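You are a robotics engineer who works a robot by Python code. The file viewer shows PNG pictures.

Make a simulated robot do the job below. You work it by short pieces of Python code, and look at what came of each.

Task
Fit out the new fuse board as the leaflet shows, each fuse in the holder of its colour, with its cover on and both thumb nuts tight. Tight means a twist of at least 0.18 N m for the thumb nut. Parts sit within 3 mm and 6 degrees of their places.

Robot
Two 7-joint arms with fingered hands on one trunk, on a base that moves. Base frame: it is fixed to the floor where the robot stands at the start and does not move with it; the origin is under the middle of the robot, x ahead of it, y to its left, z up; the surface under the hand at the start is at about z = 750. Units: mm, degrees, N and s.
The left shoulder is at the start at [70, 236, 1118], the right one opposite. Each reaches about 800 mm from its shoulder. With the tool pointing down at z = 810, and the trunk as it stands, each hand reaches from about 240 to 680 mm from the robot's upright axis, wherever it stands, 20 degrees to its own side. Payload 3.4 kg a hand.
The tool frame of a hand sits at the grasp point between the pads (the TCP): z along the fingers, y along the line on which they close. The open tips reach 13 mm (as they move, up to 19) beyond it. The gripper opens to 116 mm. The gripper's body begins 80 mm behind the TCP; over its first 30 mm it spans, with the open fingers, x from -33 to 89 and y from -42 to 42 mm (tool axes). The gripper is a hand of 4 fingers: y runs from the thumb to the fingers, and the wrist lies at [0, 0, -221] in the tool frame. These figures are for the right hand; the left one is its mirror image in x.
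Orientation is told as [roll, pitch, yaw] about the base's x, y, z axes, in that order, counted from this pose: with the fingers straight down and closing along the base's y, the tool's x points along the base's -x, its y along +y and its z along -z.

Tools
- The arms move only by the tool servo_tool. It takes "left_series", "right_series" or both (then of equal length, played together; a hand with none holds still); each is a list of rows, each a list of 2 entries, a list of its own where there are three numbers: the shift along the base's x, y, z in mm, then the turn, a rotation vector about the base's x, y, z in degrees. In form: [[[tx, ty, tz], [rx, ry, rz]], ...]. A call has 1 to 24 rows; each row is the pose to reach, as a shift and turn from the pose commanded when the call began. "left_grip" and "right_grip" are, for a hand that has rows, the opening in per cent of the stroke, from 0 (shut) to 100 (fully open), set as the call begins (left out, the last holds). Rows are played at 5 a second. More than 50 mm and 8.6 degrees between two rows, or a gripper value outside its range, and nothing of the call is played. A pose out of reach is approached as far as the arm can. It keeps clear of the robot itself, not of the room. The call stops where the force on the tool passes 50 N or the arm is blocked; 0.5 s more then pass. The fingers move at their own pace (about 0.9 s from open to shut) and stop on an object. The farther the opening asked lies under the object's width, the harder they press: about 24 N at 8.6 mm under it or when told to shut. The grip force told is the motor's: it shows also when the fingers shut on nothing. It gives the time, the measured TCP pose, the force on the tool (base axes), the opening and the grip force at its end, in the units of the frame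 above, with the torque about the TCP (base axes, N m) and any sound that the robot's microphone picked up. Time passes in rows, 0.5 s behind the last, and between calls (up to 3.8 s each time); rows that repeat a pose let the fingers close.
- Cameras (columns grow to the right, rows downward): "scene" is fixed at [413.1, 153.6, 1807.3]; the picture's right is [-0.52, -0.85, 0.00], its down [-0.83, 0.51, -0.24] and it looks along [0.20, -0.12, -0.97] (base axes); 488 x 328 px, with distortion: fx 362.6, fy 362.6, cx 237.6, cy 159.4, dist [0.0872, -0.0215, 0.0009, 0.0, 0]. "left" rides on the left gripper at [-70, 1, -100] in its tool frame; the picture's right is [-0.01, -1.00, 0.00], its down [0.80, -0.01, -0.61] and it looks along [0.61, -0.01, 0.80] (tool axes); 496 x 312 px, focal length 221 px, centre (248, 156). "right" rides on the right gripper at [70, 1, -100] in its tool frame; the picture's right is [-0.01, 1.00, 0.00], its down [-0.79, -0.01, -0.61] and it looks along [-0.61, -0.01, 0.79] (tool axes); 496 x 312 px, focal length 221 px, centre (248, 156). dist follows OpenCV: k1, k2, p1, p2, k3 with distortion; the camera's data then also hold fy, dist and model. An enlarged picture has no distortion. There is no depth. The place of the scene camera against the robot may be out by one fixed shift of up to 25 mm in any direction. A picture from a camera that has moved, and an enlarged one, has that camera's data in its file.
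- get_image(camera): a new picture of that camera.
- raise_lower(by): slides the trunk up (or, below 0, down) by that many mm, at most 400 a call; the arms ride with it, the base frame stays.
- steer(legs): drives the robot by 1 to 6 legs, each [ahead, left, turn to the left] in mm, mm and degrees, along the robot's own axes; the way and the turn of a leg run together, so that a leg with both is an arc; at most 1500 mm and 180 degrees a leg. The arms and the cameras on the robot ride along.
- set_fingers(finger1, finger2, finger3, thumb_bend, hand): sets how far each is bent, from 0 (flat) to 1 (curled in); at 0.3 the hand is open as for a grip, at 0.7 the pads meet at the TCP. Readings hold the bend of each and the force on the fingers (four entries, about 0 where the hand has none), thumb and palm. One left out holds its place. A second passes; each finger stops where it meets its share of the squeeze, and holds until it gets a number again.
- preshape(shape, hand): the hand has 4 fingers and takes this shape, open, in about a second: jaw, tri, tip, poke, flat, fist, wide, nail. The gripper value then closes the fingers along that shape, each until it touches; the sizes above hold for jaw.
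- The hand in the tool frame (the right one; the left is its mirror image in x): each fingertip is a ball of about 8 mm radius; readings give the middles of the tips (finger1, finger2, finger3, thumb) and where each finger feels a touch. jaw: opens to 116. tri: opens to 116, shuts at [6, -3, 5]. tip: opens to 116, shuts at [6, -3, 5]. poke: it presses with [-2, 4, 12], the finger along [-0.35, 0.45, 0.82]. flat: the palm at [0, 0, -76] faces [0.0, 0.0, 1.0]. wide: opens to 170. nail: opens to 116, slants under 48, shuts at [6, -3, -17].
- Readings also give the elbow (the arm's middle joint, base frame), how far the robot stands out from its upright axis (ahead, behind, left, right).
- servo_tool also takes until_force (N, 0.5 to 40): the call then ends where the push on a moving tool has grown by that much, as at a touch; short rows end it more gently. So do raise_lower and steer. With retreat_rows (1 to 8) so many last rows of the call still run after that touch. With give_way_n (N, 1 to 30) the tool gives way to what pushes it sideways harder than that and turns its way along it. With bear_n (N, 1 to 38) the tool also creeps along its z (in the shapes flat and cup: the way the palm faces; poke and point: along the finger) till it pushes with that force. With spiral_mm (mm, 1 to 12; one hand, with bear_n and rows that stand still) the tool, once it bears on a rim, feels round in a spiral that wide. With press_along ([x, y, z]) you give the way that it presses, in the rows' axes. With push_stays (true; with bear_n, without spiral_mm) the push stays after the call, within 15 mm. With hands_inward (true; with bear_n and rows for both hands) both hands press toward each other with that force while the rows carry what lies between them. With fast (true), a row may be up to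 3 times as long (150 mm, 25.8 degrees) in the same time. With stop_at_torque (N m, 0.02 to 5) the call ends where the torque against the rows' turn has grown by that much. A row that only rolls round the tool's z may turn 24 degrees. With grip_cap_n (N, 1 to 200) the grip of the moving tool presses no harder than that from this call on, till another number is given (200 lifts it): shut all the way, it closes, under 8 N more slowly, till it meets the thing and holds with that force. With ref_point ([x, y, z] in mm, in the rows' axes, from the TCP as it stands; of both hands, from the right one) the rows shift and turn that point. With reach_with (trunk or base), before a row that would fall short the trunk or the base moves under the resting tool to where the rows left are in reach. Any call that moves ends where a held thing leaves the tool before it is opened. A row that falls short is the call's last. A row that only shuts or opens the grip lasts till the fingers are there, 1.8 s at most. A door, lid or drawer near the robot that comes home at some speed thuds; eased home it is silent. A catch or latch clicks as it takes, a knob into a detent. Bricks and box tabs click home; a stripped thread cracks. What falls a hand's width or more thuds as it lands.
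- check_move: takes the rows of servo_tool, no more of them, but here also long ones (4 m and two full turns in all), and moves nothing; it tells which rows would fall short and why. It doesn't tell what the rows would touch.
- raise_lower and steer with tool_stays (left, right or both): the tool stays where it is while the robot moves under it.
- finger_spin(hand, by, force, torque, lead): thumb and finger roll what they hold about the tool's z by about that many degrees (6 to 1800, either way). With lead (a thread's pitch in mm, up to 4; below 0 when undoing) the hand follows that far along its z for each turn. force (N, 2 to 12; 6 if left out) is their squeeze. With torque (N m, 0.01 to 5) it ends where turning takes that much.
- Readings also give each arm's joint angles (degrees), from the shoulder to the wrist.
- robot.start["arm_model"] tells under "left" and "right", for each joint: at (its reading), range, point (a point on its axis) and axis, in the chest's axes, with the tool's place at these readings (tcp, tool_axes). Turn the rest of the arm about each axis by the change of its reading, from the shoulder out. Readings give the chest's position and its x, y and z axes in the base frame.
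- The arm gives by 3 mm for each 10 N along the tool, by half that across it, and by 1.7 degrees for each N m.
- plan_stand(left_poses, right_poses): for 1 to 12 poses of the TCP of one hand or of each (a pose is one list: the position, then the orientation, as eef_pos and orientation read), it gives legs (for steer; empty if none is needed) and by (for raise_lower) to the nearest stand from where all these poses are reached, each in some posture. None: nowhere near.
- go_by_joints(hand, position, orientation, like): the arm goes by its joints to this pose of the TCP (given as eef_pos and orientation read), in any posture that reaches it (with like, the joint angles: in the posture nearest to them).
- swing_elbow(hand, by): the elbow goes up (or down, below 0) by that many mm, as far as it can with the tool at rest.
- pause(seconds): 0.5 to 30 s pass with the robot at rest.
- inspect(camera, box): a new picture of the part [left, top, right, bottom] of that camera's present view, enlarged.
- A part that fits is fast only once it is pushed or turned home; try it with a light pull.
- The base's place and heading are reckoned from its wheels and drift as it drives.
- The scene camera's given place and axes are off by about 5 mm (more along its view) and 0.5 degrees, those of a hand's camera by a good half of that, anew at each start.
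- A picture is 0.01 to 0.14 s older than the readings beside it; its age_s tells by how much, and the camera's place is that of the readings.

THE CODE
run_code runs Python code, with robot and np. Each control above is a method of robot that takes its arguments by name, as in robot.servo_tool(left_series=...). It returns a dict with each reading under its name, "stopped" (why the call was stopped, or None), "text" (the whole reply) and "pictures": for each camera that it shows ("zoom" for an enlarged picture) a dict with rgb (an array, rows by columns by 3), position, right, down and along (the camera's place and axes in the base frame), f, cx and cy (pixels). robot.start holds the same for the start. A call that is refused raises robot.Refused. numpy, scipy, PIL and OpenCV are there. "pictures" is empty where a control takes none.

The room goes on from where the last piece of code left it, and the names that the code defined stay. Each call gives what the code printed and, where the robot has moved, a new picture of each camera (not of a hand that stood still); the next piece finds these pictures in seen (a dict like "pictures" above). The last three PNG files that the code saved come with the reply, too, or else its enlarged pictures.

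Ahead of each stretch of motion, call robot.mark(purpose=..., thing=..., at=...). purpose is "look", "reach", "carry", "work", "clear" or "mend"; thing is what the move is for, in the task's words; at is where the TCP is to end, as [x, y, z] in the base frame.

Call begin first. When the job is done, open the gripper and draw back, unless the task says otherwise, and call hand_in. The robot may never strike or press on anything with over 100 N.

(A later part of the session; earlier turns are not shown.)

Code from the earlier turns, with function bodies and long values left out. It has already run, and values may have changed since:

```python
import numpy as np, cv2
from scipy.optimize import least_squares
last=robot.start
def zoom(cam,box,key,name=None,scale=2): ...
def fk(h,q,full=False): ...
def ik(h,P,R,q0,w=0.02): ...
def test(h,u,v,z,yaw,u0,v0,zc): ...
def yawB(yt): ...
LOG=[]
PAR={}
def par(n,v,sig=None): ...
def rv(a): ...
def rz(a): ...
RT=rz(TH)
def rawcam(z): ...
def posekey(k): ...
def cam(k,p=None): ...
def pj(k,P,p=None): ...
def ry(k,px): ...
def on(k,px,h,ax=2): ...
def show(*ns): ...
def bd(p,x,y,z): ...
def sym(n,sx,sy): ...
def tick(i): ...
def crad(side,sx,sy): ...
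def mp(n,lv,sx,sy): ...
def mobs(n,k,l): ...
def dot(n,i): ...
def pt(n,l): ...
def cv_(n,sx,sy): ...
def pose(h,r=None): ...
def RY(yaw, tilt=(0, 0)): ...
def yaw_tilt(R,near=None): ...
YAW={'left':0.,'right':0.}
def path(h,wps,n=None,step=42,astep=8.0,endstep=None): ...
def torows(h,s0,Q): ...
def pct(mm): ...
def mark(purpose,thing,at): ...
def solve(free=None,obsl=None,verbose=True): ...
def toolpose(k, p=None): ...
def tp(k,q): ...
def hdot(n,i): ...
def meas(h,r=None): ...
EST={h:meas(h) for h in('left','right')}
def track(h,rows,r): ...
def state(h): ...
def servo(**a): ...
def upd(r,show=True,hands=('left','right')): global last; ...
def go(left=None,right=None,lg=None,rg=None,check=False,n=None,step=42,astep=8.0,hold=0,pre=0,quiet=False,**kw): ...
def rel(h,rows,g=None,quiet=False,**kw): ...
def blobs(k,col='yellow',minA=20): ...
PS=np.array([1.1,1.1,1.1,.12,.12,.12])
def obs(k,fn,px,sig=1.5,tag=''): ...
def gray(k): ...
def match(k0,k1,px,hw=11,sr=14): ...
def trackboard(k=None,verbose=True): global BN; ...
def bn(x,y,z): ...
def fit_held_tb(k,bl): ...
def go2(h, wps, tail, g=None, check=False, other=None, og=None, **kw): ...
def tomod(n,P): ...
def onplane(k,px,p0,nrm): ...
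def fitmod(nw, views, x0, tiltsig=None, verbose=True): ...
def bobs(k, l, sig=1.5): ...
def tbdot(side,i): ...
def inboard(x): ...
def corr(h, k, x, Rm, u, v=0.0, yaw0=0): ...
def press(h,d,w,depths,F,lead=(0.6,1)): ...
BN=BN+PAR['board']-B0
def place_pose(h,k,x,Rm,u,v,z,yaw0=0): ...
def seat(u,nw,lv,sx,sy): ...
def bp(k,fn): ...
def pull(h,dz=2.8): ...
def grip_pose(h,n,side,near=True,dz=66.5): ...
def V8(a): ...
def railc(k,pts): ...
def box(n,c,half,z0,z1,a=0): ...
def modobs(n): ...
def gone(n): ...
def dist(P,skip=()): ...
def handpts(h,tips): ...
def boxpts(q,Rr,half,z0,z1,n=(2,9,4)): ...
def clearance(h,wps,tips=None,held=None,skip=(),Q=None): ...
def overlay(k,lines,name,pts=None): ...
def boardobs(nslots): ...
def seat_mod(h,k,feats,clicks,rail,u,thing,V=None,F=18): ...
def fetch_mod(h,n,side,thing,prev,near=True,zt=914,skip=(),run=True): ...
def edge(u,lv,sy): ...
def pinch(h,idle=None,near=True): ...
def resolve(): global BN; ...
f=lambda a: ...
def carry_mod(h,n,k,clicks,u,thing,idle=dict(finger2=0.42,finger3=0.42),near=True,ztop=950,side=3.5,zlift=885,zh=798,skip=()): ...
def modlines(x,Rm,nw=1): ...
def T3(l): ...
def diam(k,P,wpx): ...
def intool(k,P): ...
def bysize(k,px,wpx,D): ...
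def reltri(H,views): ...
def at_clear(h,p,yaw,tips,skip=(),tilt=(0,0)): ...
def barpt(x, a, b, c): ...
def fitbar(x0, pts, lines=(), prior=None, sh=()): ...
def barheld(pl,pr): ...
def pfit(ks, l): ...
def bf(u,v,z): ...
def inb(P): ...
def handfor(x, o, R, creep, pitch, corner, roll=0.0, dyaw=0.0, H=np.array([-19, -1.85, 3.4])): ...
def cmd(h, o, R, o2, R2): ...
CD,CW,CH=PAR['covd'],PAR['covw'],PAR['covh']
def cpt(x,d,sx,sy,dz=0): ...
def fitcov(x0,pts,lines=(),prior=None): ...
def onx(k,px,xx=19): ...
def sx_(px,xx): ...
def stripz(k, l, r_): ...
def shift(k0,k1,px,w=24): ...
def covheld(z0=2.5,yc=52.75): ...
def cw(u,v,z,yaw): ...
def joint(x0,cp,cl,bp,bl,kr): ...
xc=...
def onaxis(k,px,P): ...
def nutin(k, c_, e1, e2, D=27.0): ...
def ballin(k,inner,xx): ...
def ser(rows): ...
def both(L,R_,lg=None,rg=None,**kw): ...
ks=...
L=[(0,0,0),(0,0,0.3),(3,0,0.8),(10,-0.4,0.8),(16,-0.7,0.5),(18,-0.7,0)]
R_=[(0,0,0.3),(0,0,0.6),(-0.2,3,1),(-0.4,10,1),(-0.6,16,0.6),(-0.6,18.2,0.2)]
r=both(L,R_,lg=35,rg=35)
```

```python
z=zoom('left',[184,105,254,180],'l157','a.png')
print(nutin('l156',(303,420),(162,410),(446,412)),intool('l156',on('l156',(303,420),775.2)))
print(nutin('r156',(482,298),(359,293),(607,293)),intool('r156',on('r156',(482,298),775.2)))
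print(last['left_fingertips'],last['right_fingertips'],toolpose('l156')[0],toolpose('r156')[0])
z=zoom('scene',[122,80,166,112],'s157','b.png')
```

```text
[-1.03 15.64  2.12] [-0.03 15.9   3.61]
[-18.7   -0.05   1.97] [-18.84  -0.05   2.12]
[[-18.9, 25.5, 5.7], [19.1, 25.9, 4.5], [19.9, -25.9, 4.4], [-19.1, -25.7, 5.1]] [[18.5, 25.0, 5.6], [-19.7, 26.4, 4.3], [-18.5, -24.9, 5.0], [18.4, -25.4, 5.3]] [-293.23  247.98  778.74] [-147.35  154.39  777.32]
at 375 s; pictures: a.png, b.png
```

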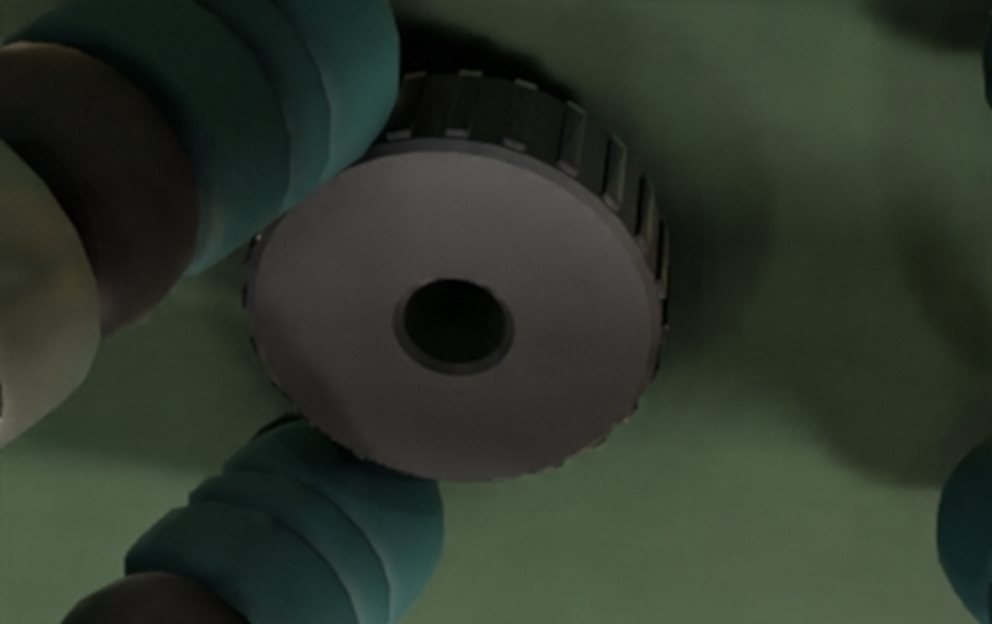

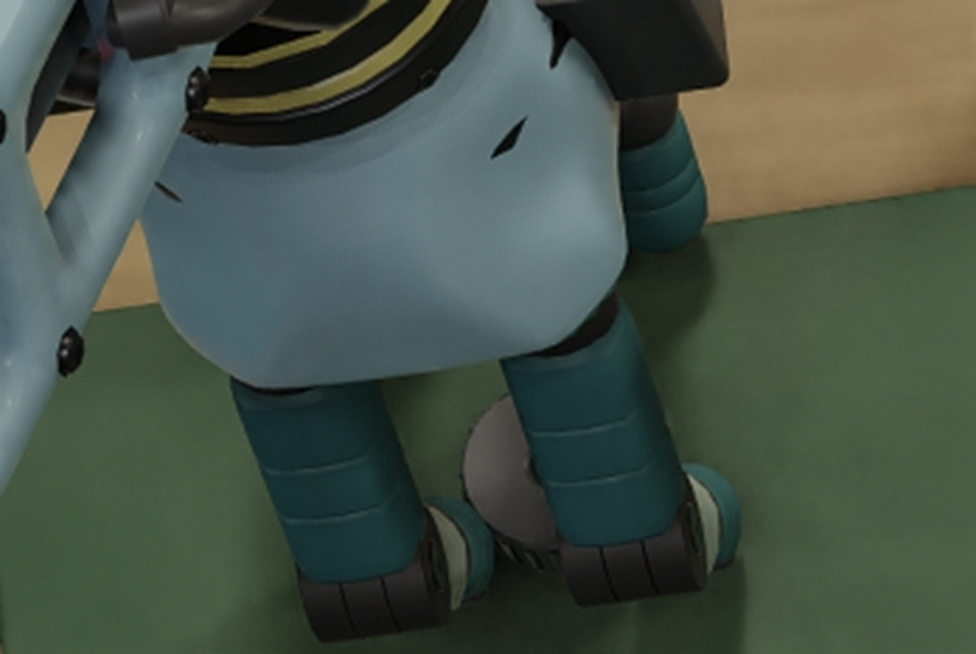

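```python
L=[(0,-4,0),(0.5,-11,0),(5,-15.5,0),(12,-15.8,0),(17,-15.8,0),(18.4,-15.8,-0.3)]
R_=[(0,0,0)]*6
r=both(L,R_,rg=10)
print(r['right_fingertips'],r.get('right_touch'),r['right_bend'])
z=zoom('left',[190,70,306,180],'l158','a.png')
z=zoom('right',[190,115,306,225],'r158','b.png')
```

```text
t 376.6 stopped: 
  > stops so far: 1, the hardest at 54 N
  left meas [-276.58  231.06  778.2 ] est [-275.5   230.86  778.2 ] yaw 90.2 tilt [-0.1 -0. ] F [0.3, 0.4, 0.2] Tq [0.03, -0.02, -0.03] open 35.4 g 0.0 ff [0.0, 0.1, 0.0, 0.1, 0.0, 0.1] q7 28.9
  right meas [-145.89  153.49  778.9 ] est [-145.97  154.03  778.49] yaw 180.0 tilt [ 0.1 -0.1] F [0.5, 0.0, -0.5] Tq [0.0, 0.04, -0.01] open 17.6 g 21.0 ff [0.0, 18.1, 18.1, 0.0, 0.0, 0.1] q7 -35.6
[[18.7, 2.4, -1.2], [-19.4, 18.1, 4.3], [-19.0, -17.5, 4.4], [19.6, -6.5, 0.3]] [None, [-17.0, 14.0, 3.6], [-19.9, -11.1, 4.2], None] [0.74, 0.63, 0.64, 0.66]
at 377 s; pictures: scene, right, left, a.png, b.png
```

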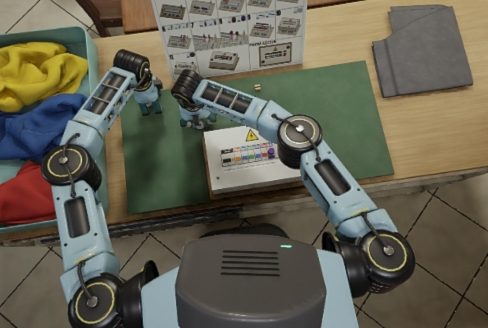

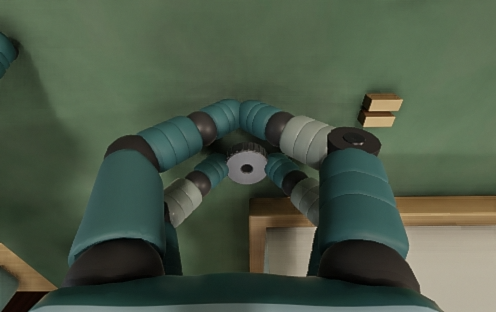

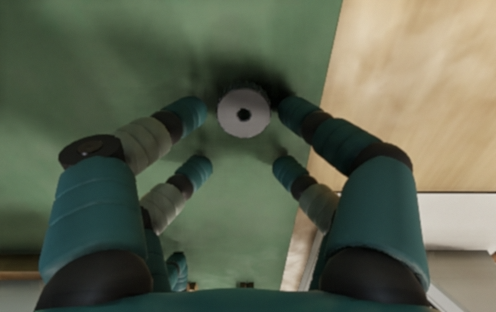

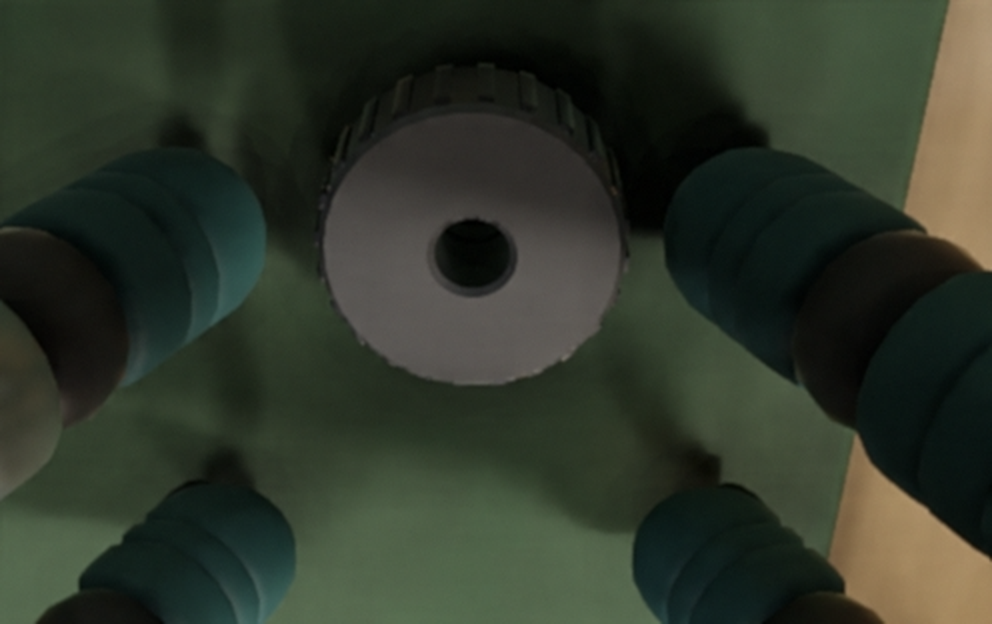

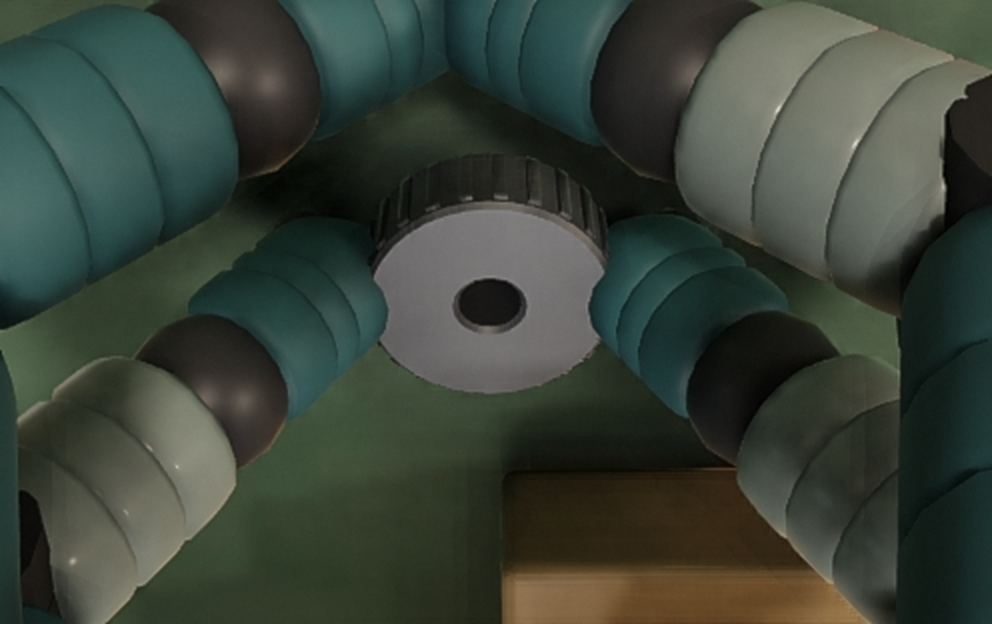

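```python
n_=nutin('l158',(472,256),(320,252),(625,252));print(n_,intool('l158',on('l158',(472,256),775.2)),nutin('r158',(490,306),(366,300),(614,300)))
d=(n_[0]+19,-n_[1])
r=rel('left',[(d[0],d[1],-0.3),(d[0],d[1],-0.3),(d[0],d[1],-0.3)],g=10)
print(r['left_fingertips'],r.get('left_touch'),r['left_bend'],r['right_finger forces'],r['right_fingertips'])
z=zoom('left',[190,70,306,180],'l159','a.png')
```

```text
[-18.07  -0.68   2.9 ] [-18.56  -0.69   1.93] [-19.39   0.82   1.42]
t 380.2 stopped: 
  > stops so far: 1, the hardest at 54 N
  left meas [-273.43  230.56  777.  ] est [-274.23  231.25  777.63] yaw 90.2 tilt [-0.1 -0.1] F [0.0, -0.4, 0.3] Tq [-0.02, 0.03, 0.03] open 19.9 g 23.7 ff [21.7, 0.0, 0.1, 0.0, 21.7, 0.1] q7 28.9
[[-18.6, 17.6, 4.4], [19.7, 5.6, 0.2], [18.7, -5.8, -0.4], [-19.1, -16.5, 3.7]] [[-17.7, 12.7, 3.5], None, None, [-20.5, -12.0, 3.4]] [0.64, 0.73, 0.72, 0.62] [0.0, 18.1, 18.1, 0.0, 0.0, 0.0] [[18.7, 2.4, -1.2], [-19.4, 18.1, 4.3], [-19.0, -17.5, 4.4], [19.6, -6.5, 0.3]]
at 380 s; pictures: scene, left, a.png
```

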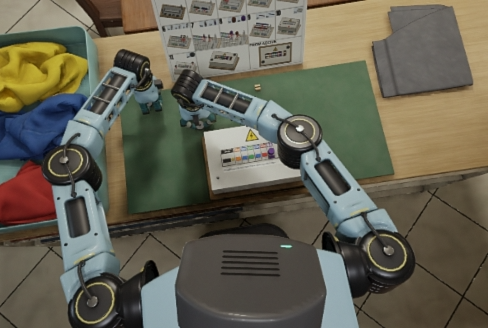

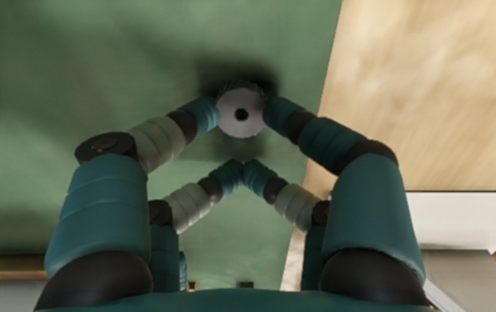

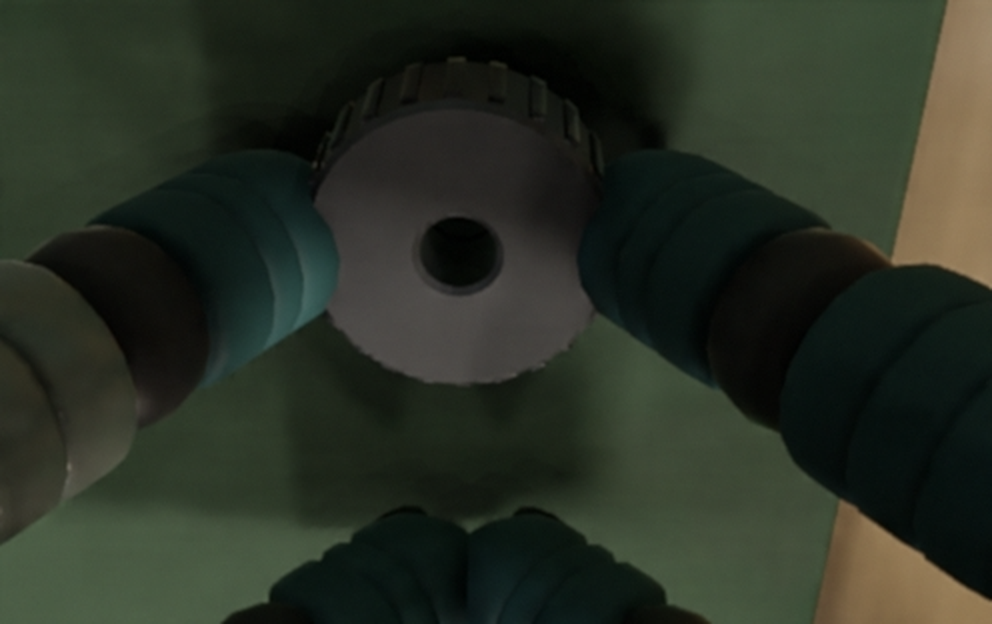

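```python
NT={'left':np.array([-18.9,0.6,2.0]),'right':np.array([-19.4,0.8,1.5])}
PP={'left':bn(-108.2,-52.1,0)[:2],'right':bn(108.2,52.1,0)[:2]}
def nutpose(h,ztcp,yaw,P=None):
    P=PP[h] if P is None else P;d=RY(yaw)@NT[h];return (P[0]-d[0],P[1]-d[1],ztcp,yaw,0,0)
def hh(wl,wr,n=40):
    _,A=path('left',wl,n);_,Bq=path('right',wr,n);m=1e9
    ex=np.array([(0,0,-150,45),(0,0,-221,50)])
    HL=np.r_[handpts('left',last['left_fingertips']),ex];HR=np.r_[handpts('right',last['right_fingertips']),ex]
    for a,b in zip(A,Bq):
        p=HL[:,:3]@RY(a[3],a[4:]).T+a[:3];q=HR[:,:3]@RY(b[3],b[4:]).T+b[:3]
        m=min(m,(np.linalg.norm(p[:,None]-q[None],axis=2)-HL[:,3][:,None]-HR[:,3][None]).min())
    return m
wl=[(-273,226,815,91),(-250,140,875,97),(-160,-10,905,107),nutpose('left',892,110)]
wr=[(-145,153,820,181),(-130,148,880,192),(-20,115,908,232),(75,62,906,272),nutpose('right',892,283)]
nh=np.array([(-19,0,8,13.5)])
print(clearance('left',wl,held=nh),clearance('right',wr,held=nh),hh(wl,wr))
go(left=wl,right=wr,check=True)
for h,w,ys in(('left',wl,(60,0,-60,-100,-120)),('right',wr,(220,150,80,20,-10))):
    go(**{h:w+[nutpose(h,875,y) for y in ys]},check=True,step=200,astep=25)
```

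```text
clear: [(np.float64(-2.0), 'B_post-1', [-94.0, -43.0, 892.0, 110.0]), (np.float64(22.3), 'cover', [-127.0, -30.0, 900.0, 109.0]), (np.float64(23.3), 'leaf', [-274.0, 231.0, 780.0, 90.0]), (np.float64(30.5), 'leaf2', [-274.0, 230.0, 796.0, 90.0])]
clear: [(np.float64(-2.0), 'B_post1', [86.0, 51.0, 892.0, 283.0]), (np.float64(24.9), 'B_plate', [-146.0, 154.0, 790.0, 180.0]), (np.float64(25.9), 'cover', [57.0, 76.0, 907.0, 261.0])]
-2.0 -2.0 41.30548993205649
16 rows; ['every row is in reach']
13 rows; ["left hand would fall short: row 11, 12, 13 (row 11: the arm would meet the robot's body; short by 1.0 mm and 45.0 degrees; another posture of the arm reaches the last pose; with reach_with the robot looks for a place from which the rows are in reach)"]
18 rows; ['right hand would fall short: row 17, 18 (row 17: joint 7 at its end (1 is at the shoulder); short by 1.0 mm and 31.0 degrees; another posture of the arm reaches the last pose; with reach_with the robot looks for a place from which the rows are in reach)']
at 383 s; pictures: scene
```

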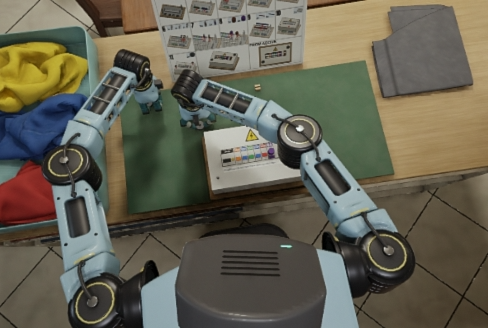

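```python
mark('carry','thumb nut',nutpose('left',880,110))
wl=[(-273,226,815,91),(-250,140,875,97),(-160,-10,905,107),nutpose('left',898,110),nutpose('left',891,110)]
wr=[(-145,153,820,181),(-130,148,880,192),(-20,115,908,232),(75,62,906,272),nutpose('right',898,283),nutpose('right',891,283)]
r=go(left=wl,right=wr,step=38,astep=7.5)
print(r['left_fingertips'],r['right_fingertips'])
z=zoom('left',[196,60,296,160],'l160','a.png')
z=zoom('right',[196,115,296,215],'r160','b.png')
z=zoom('scene',[185,105,315,200],'s160','c.png')
```

```text
t 387.7 stopped: 
  > stops so far: 1, the hardest at 54 N
  left meas [-95.01 -39.95 890.4 ] est [-94.29 -41.8  890.82] yaw 109.7 tilt [ 0.03 -0.09] F [0.4, 0.0, -0.1] Tq [0.01, -0.01, -0.02] open 20.6 g 23.7 ff [22.4, 0.0, 0.0, 0.0, 22.3, 0.1] q7 116.3
  right meas [ 84.88  51.05 891.6 ] est [ 85.33  50.81 891.18] yaw 283.3 tilt [0. 0.] F [0.6, 0.0, -0.5] Tq [0.01, -0.01, 0.06] open 17.6 g 20.3 ff [0.0, 17.9, 17.8, 0.0, 0.0, 0.0] q7 -127.3
[[-19.4, 16.6, 3.9], [19.7, 5.6, 0.2], [18.7, -5.8, -0.4], [-19.1, -16.5, 3.7]] [[18.7, 2.4, -1.2], [-19.4, 18.1, 4.3], [-19.0, -17.5, 4.4], [19.6, -6.5, 0.3]]
at 389 s; pictures: scene, right, left, a.png, b.png, c.png
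```

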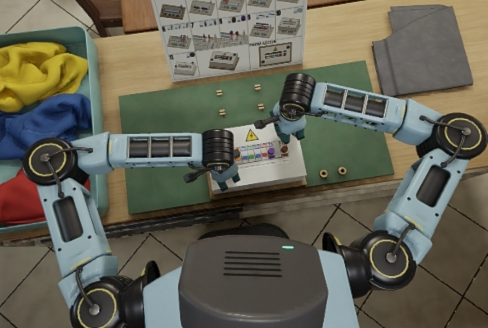

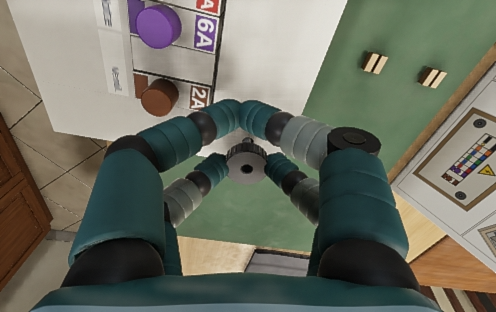

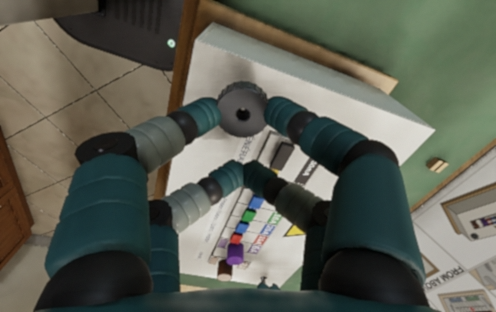

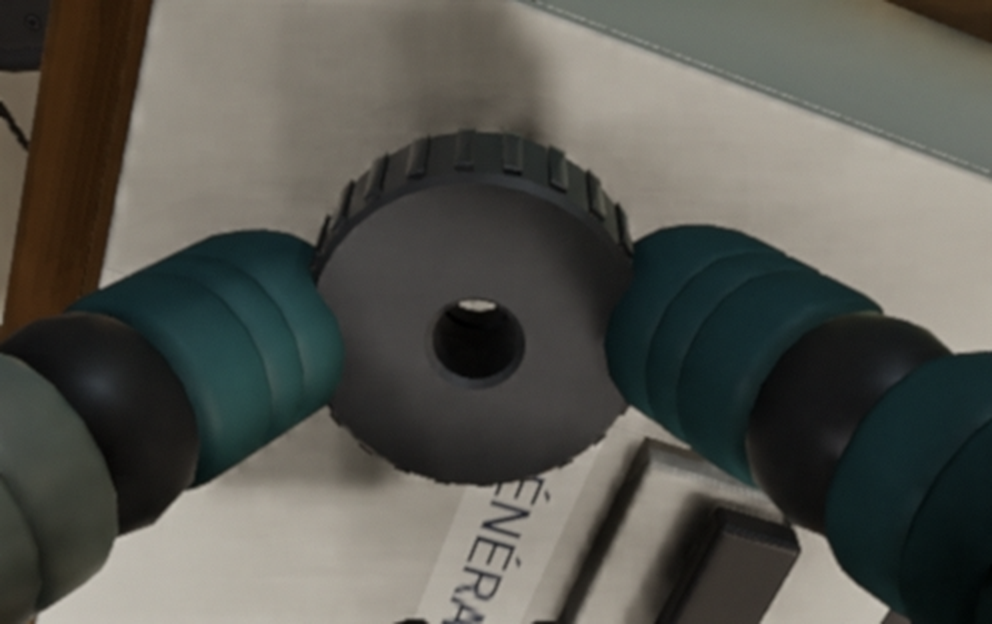

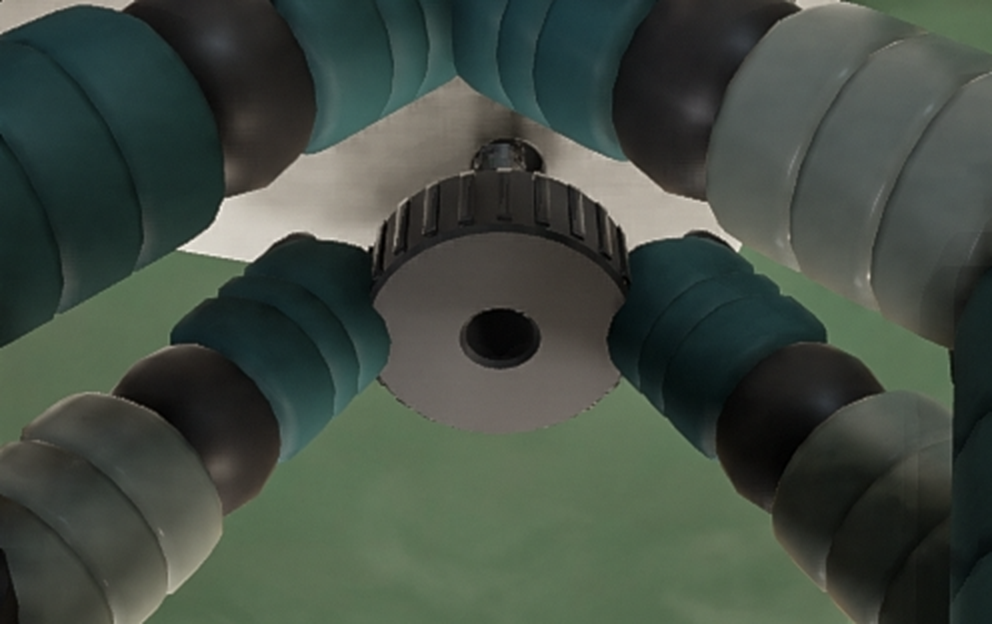

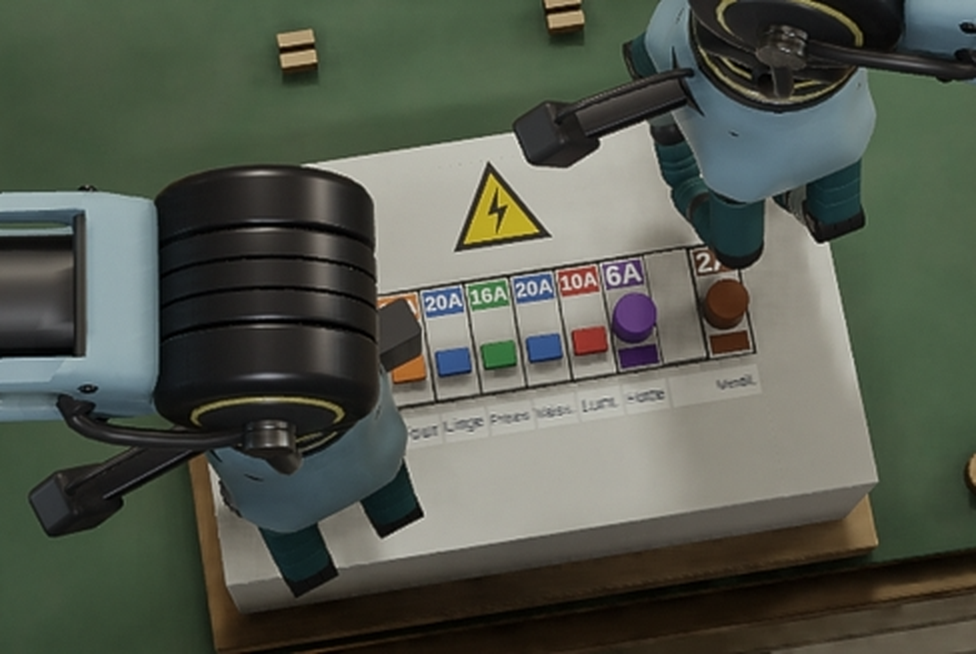

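```python
z=zoom('left',[212,74,272,144],'l161','a.png')
z=zoom('left',[170,0,450,200],'l162','b.png')
z=zoom('right',[220,130,274,190],'r161','c.png')
```

```text
at 392 s; pictures: a.png, b.png, c.png
```

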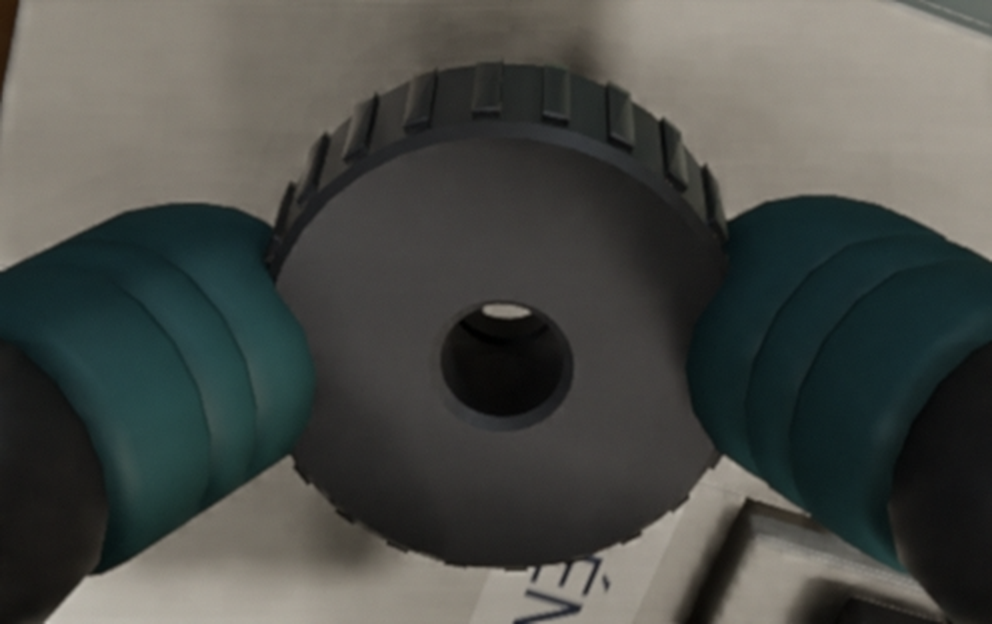

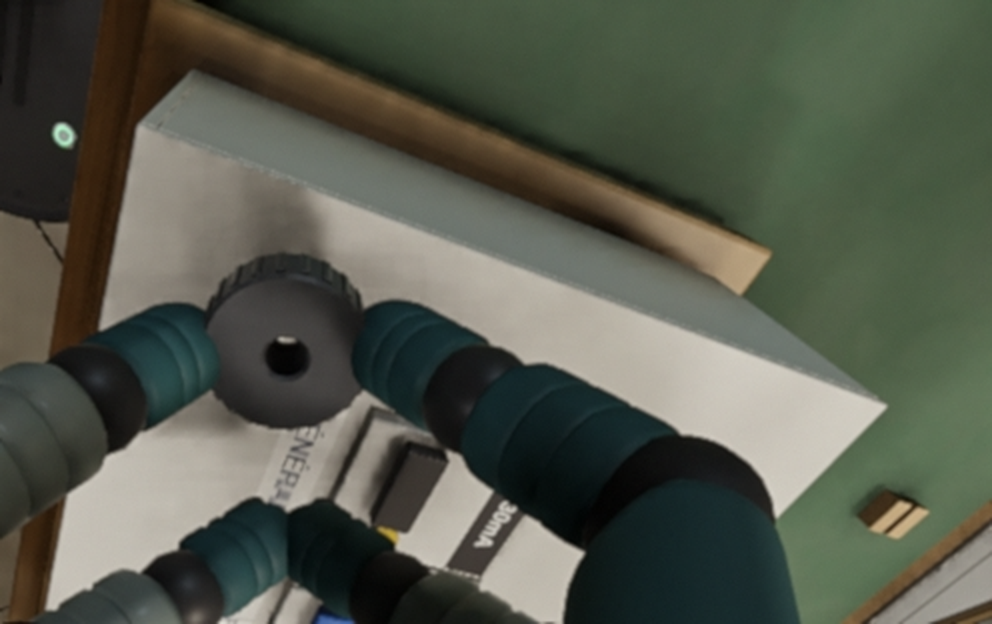

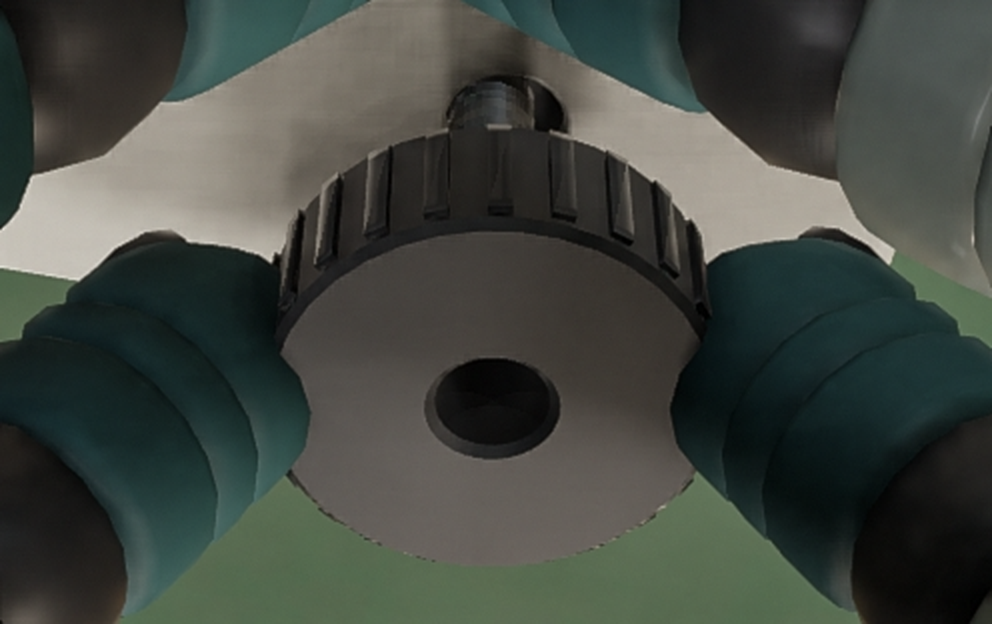

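```python
z=zoom('right',[40,0,360,200],'r162','a.png')
```

```text
at 393 s; pictures: a.png
```

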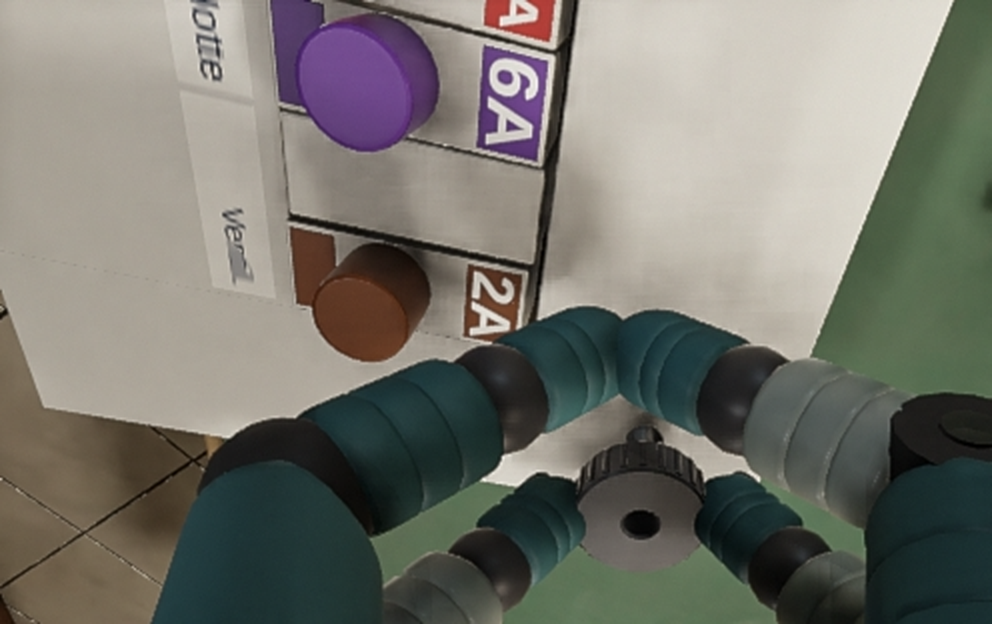

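```python
XC=xc.copy();XC[3:5]=0;XC[2]=859.3
def cf(d,sx,sy,dz=0): return lambda p:cpt(XC,d,sx,sy,dz)
def pfit2(k0,l,lines=()):
    pk=posekey(k0)
    if pk not in PAR: par(pk,np.zeros(6),PS)
    def f(x):
        p=dict(PAR);p[pk]=x;p['board']=BN;R_=[]
        for k,fn,px,sg in l:R_+=list((pj(k,fn(p),p)[0]-np.array(px))/sg)
        for k,A,B_,px,sg in lines:
            q=pj(k,np.array([A,B_]),p);e=q[1]-q[0];e/=np.linalg.norm(e);d=np.array(px)-q[0];R_.append((e[0]*d[1]-e[1]*d[0])/sg)
        return np.r_[R_,x/np.array([1.5,1.5,1.5,.25,.25,.25])]
    s_=least_squares(f,PAR[pk]);PAR[pk]=s_.x;print(pk,s_.x.round(2),'res',s_.fun[:-6].round(1))
print([posekey(k) for k in('l160','l161','l162','r160','r161','r162')])
pfit2('l162',[('l162',cf(CD,-1,-1),(137,124),1.5),('l162',cf(CD,-1,1),(886,406),1.5),('l162',cf(CD,-1,-1,75.8),(192,69),2),('l162',sym('wood',-1,1),(772,252),2),('l162',cf(CW,-1,-1),(371,406),1.5)])
pfit2('r162',[('r162',cf(CD,1,-1),(46,407),1.5),('r162',edge(54,'n',1),(543,168),2),('r162',edge(54,'n',-1),(281,108),2),('r162',edge(36,'n',1),(556,52),2)],
 [('r162',cpt(XC,CD,0,1),cpt(XC,CD,1,1),(953,0),1.5),('r162',cpt(XC,CD,0,1),cpt(XC,CD,1,1),(812,355),1.5),('r162',cpt(XC,CD,1,-1),cpt(XC,CD,1,1),(190,435),1.5),('r162',cpt(XC,CD,1,-1),cpt(XC,CD,1,1),(490,482),1.5)])
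for h,k,k2,px in(('left','l161','l162',(502,364)),('right','r161','r162',(492,408))):
    o_,d=ry(k,px);o,R=toolpose(k);a=R.T@(o_-o);b=R.T@d;n_=a+b*(NT[h][2]-a[2])/b[2]
    o,R=toolpose(k2);Pn=o+R@n_
    print(h,'nut in tool',n_.round(2),'world',Pn.round(2),'stud-nut',(PP[h]-Pn[:2]).round(2),yaw_tilt(R,YAW[h]),o)
print(pj('r162',np.r_[PP['right'],859.3]),pj('r162',cpt(XC,CH,1,1)))
```

```text
['pose_left_614.3_176.7_989.4', 'pose_left_614.2_176.6_989.5', 'pose_left_614.2_176.6_989.5', 'pose_right_636.7_-25.4_990.1', 'pose_right_636.7_-25.4_990.1', 'pose_right_636.7_-25.4_990.1']
pose_left_614.2_176.6_989.5 [-0.02  0.64  0.46  0.14 -0.03  0.04] res [ 0.   0.3  0.3  0.1 -0.1  0.1 -0.1  0.3 -0.1 -0.6]
pose_right_636.7_-25.4_990.1 [ 1.52 -0.57  0.47  0.19  0.27 -0.04] res [ 0.4  0.8 -0.4  0.8 -1.7  0.5  0.2  0.1  0.7  0.1  2.1  0.4]
left nut in tool [-18.7   -0.15   2.  ] world [-111.88  -45.61  887.98] stud-nut [ 0.35 -4.  ] (np.float64(109.70553351478759), array([0.12, 0.02])) [-94.23 -39.46 889.98]
right nut in tool [-19.69   0.61   1.5 ] world [105.22  55.62 888.64] stud-nut [-0.97  0.23] (np.float64(283.0613185079136), array([0.15, 0.31])) [ 86.19  50.57 890.23]
[[642.61 439.24]] [[646.91 440.83]]
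at 393 s; pictures: none, as the robot has not moved
```

```python
d=(0.35,-3.9)
rows=[(d[0]*a,d[1]*a,-z_) for a,z_ in [(0.6,0),(1,0.4),(1,1.2),(1,2.6),(1,4),(1,5.5),(1,7),(1,8.5),(1,10),(1,11.5),(1,13),(1,14.5),(1,16)]]
r=rel('left',rows,until_force=4)
print(r['left_fingertips'],r.get('left_touch'))
z=zoom('left',[212,74,272,144],'l163','a.png')
z=zoom('left',[170,0,450,200],'l164','b.png')
```

```text
t 398.2 stopped: stopped in row 13 (left hand): the force on the tool changed by as much as was asked; the commanded pose now lies on the row's line, as far along as t
  > stops so far: 1, the hardest at 54 N
  left meas [-93.16 -44.49 877.1 ] est [-93.94 -45.7  877.1 ] yaw 109.6 tilt [0.25 0.19] F [-0.6, -1.6, 1.6] Tq [0.04, -0.04, -0.01] open 20.7 g 23.7 ff [22.5, 0.0, 0.1, 0.0, 23.0, 0.1] q7 117.0
[[-19.0, 15.6, 3.3], [19.7, 5.6, 0.2], [18.7, -5.8, -0.4], [-18.8, -18.7, 4.3]] [[-17.9, 12.1, 4.3], None, None, [-19.8, -13.6, 3.6]]
at 399 s; pictures: scene, left, a.png, b.png
```

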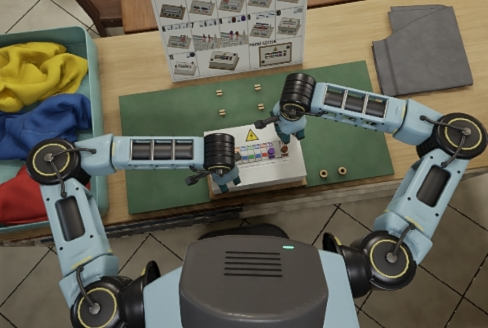

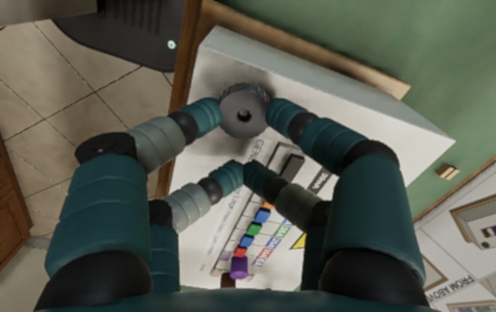

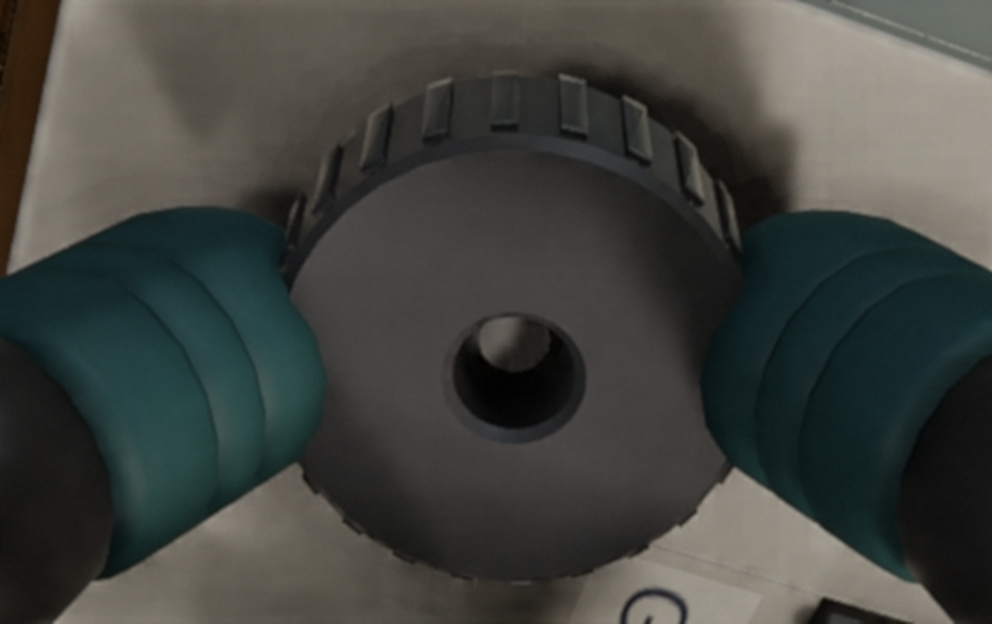

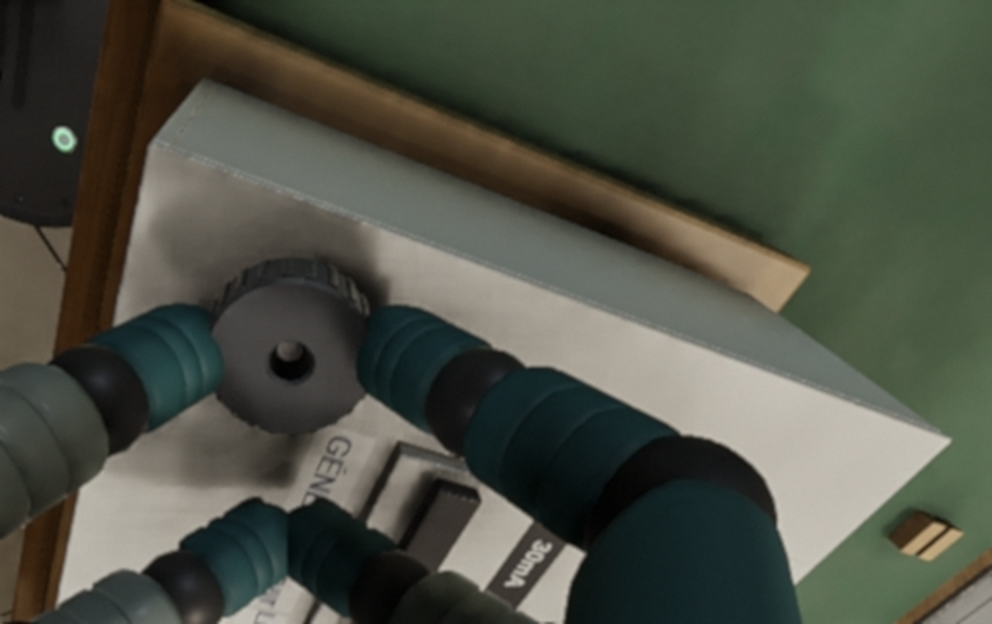

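```python
pfit2('l164',[('l164',cf(CD,-1,-1),(150,142),1.5),('l164',cf(CD,-1,1),(950,439),1.5),('l164',cf(CD,-1,-1,75.8),(204,79),2),('l164',sym('wood',-1,1),(809,268),2),('l164',cf(CW,-1,-1),(398,442),1.5)])
def nutT(k,px,zt):
    o_,d=ry(k,px);o,R=toolpose(k);a=R.T@(o_-o);b=R.T@d;return a+b*(zt-a[2])/b[2]
o,R=toolpose('l164');n_=nutT('l163',(514,377),1.6);print(n_,o+R@n_,PP['left'],o,'stud in tool',R.T@(np.r_[PP['left'],872.4]-o))
print(onaxis('l163',(514,377),np.r_[PP['left'],0]),onaxis('l163',(514,343),np.r_[PP['left'],0]))
def refp(h,nt): return [float(x) for x in RT@(meas(h)[1]@np.array(nt,float))]
def turnrows(h,angs,dz=None):
    ax=RT@(-EST[h][1][:,2])
    return [[[0.,0.,0. if dz is None else float(dz[i])],[float(x) for x in ax*a]] for i,a in enumerate(angs)]
def orbit(h,nt,angs,dz=None):
    R=EST[h][1];c=R@np.array(nt,float);c[2]=0
    return [tuple((c-rz(a)@c)[:2])+((0 if dz is None else dz[i]),a,0,0) for i,a in enumerate(angs)]
print(robot.check_move(left_series=ser(orbit('left',n_,np.arange(-15,-290,-15))))['text'])
print(last["left joints allow a turn about the tool's z of"] if "left joints allow a turn about the tool's z of" in last else '')
```

```text
pose_left_609.5_177.4_977.3 [ 0.27  0.82 -0.34  0.15  0.14  0.01] res [ 0.1  0.8  0.1  0.4 -0.6 -0.4  0.5  0.4  0.1 -1.4]
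[-18.1   -0.82   1.6 ] [-110.37  -49.05  875.31] [-111.54  -49.62] [-93.05 -43.73 876.88] stud in tool [-19.39  -0.66   4.51]
(np.float64(877.87), array([-0.05,  0.13])) (np.float64(873.72), array([-0.04,  0.12]))
every row is in reach
left fingertips at the last pose, as now bent (base frame): [[601.0, 111.0, 875.0], [641.0, 109.0, 878.0], [644.0, 120.0, 879.0], [613.0, 143.0, 874.0]]
[290.0, -50.0]
at 401 s; pictures: scene
```

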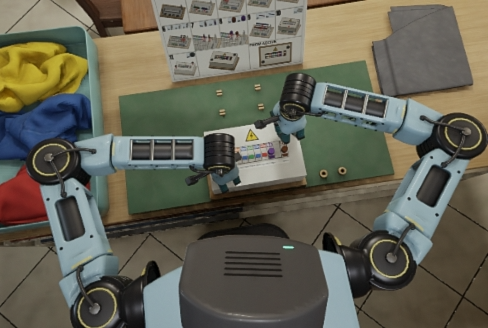

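```python
def screw(h,nt,total,step=15,first=(4,),cap=None,bear=2.5,tq=0.2):
    angs=list(first);
    while angs[-1]<total-1e-6:angs.append(min(total,angs[-1]+step))
    y0=state(h)[3];p0=meas(h)[0]
    kw=dict(ref_point=refp(h,(nt[0],nt[1],0)),stop_at_torque=tq)
    if bear:kw['bear_n']=bear
    if cap:kw['grip_cap_n']=cap
    q0=last[h+'_joint angles'][6]
    r=robot.servo_tool(**{h+'_series':turnrows(h,[-a for a in angs])},**kw)
    dq=abs(r[h+'_joint angles'][6]-q0);YAW[h]=y0-dq
    p,R=meas(h,r);y,t=yaw_tilt(R,YAW[h]);YAW[h]=y;EST[h]=(p,RY(y,t*0.5))
    upd(r,hands=[h]);F=RT.T@np.array(r[h+'_force']);c=R@np.array([nt[0],nt[1],0])/1000
    print('turned',round(y0-y,1),'dz',round(p[2]-p0[2],1),'axis at',(p+c*1000)[:2].round(1),'torque about axis',round(r[h+'_torque'][2]-(c[0]*F[1]-c[1]*F[0]),3),r.get(h+'_touch'))
    return r
mark('work','thumb nut',nutpose('left',874,-150))
r=screw('left',(-18.7,-0.8),260,step=15,cap=14)
print(r['left_fingertips'])
z=zoom('left',[212,74,272,144],'l165','a.png')
```

```text
Traceback (most recent call last):
  File "code206", line 16, in <module>
    r=screw('left',(-18.7,-0.8),260,step=15,cap=14)
  File "code206", line 9, in screw
    r=robot.servo_tool(**{h+'_series':turnrows(h,[-a for a in angs])},**kw)
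Refused: row 2 steps farther than a row can; nothing moved
at 401 s; pictures: scene
```

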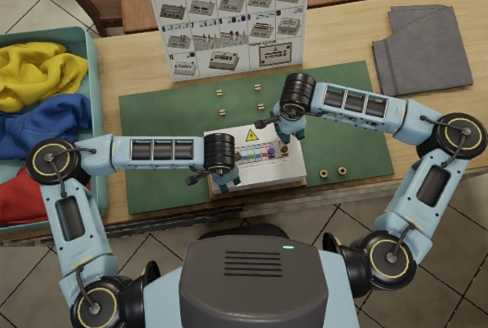

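```python
r=screw('left',(-18.7,-0.8),199.5,step=8.5,cap=14)
print(r['left_fingertips'])
z=zoom('left',[212,74,272,144],'l165','a.png')
```

```text
t 408.5 stopped: 
  > stops so far: 1, the hardest at 54 N
  left meas [-129.79  -50.45  877.5 ] est [-129.79  -50.45  877.5 ] yaw -89.5 tilt [ 0.2 -0.1] F [1.7, -0.8, 3.6] Tq [-0.07, 0.01, 0.07] open 21.4 g 14.5 ff [13.6, 0.1, 0.1, 0.1, 12.0, 0.0] q7 -83.4
turned 199.1 dz 0.4 axis at [-111.1  -51.1] torque about axis 0.035 [[-18.9, 12.3, 3.8], None, None, [-19.4, -13.3, 3.3]]
[[-18.9, 17.9, 3.2], [18.9, 6.2, -0.1], [18.9, -5.6, 0.0], [-19.4, -18.0, 3.0]]
at 409 s; pictures: scene, left, a.png
```

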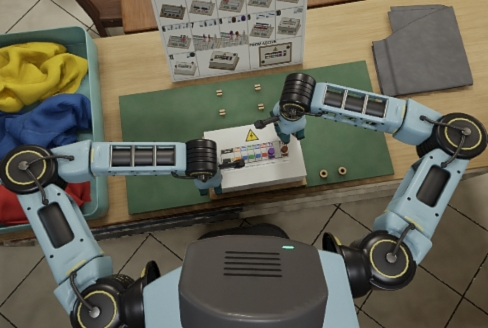

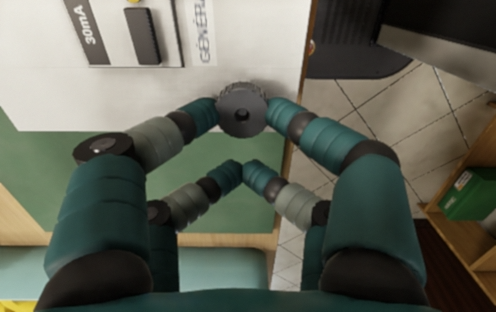

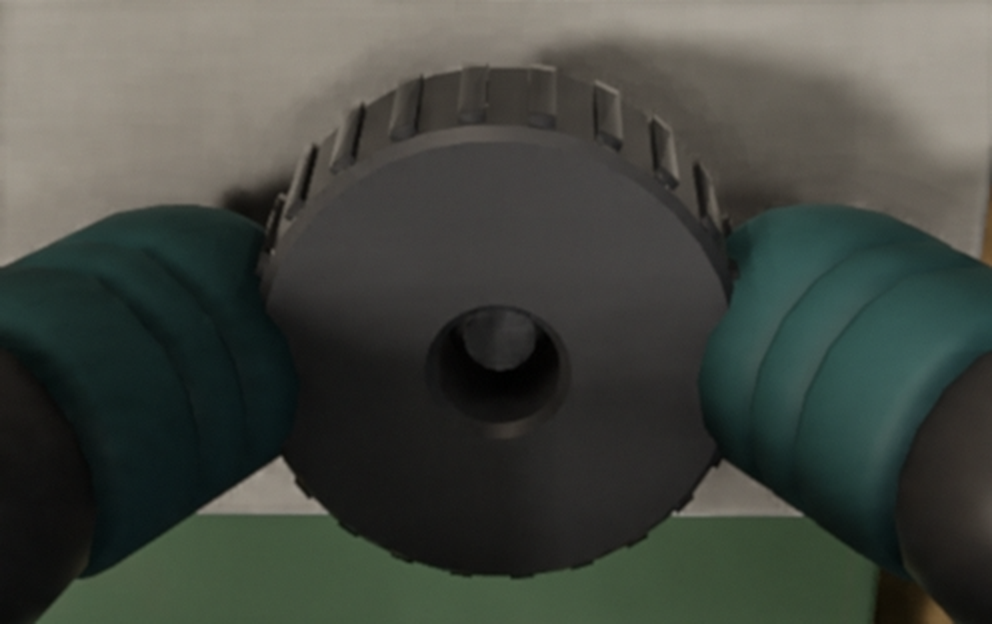

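```python
z=zoom('right',[220,130,274,190],'r165')
print(shift('r161','r165',(492,408),40))
mark('carry','thumb nut',nutpose('right',877,283))
d=(-0.9,0.2)
rows=[(d[0]*a,d[1]*a,-z_) for a,z_ in [(1,0.8),(1,2.6),(1,4),(1,5.5),(1,7),(1,8.5),(1,10),(1,11.5),(1,13),(1,14.5),(1,16)]]
r=rel('right',rows,until_force=4)
print(r['right_fingertips'],r.get('right_touch'))
z=zoom('right',[220,130,274,190],'r166','a.png')
z=zoom('right',[40,0,360,200],'r167','b.png')
z=zoom('left',[228,100,256,128],'l167','c.png')
```

```text
(array([-0.04,  0.03], dtype=float32), 1.0)
t 412.6 stopped: stopped in row 7 (right hand): the force on the tool changed by as much as was asked; the commanded pose now lies on the row's line, as far along as t
  > stops so far: 1, the hardest at 54 N
  right meas [ 82.08  51.48 886.6 ] est [ 84.43  51.01 886.6 ] yaw 283.3 tilt [ 0.02 -0.1 ] F [-0.2, 0.2, 0.0] Tq [-0.06, 0.0, 0.01] open 17.6 g 20.7 ff [0.1, 19.3, 19.4, 0.0, 0.0, 0.1] q7 -127.2
[[18.7, 2.4, -1.2], [-19.4, 18.1, 4.3], [-19.0, -17.5, 4.4], [19.6, -6.5, 0.3]] [None, [-18.0, 14.4, 3.2], [-19.5, -11.7, 4.1], None]
at 414 s; pictures: scene, right, a.png, b.png, c.png
```

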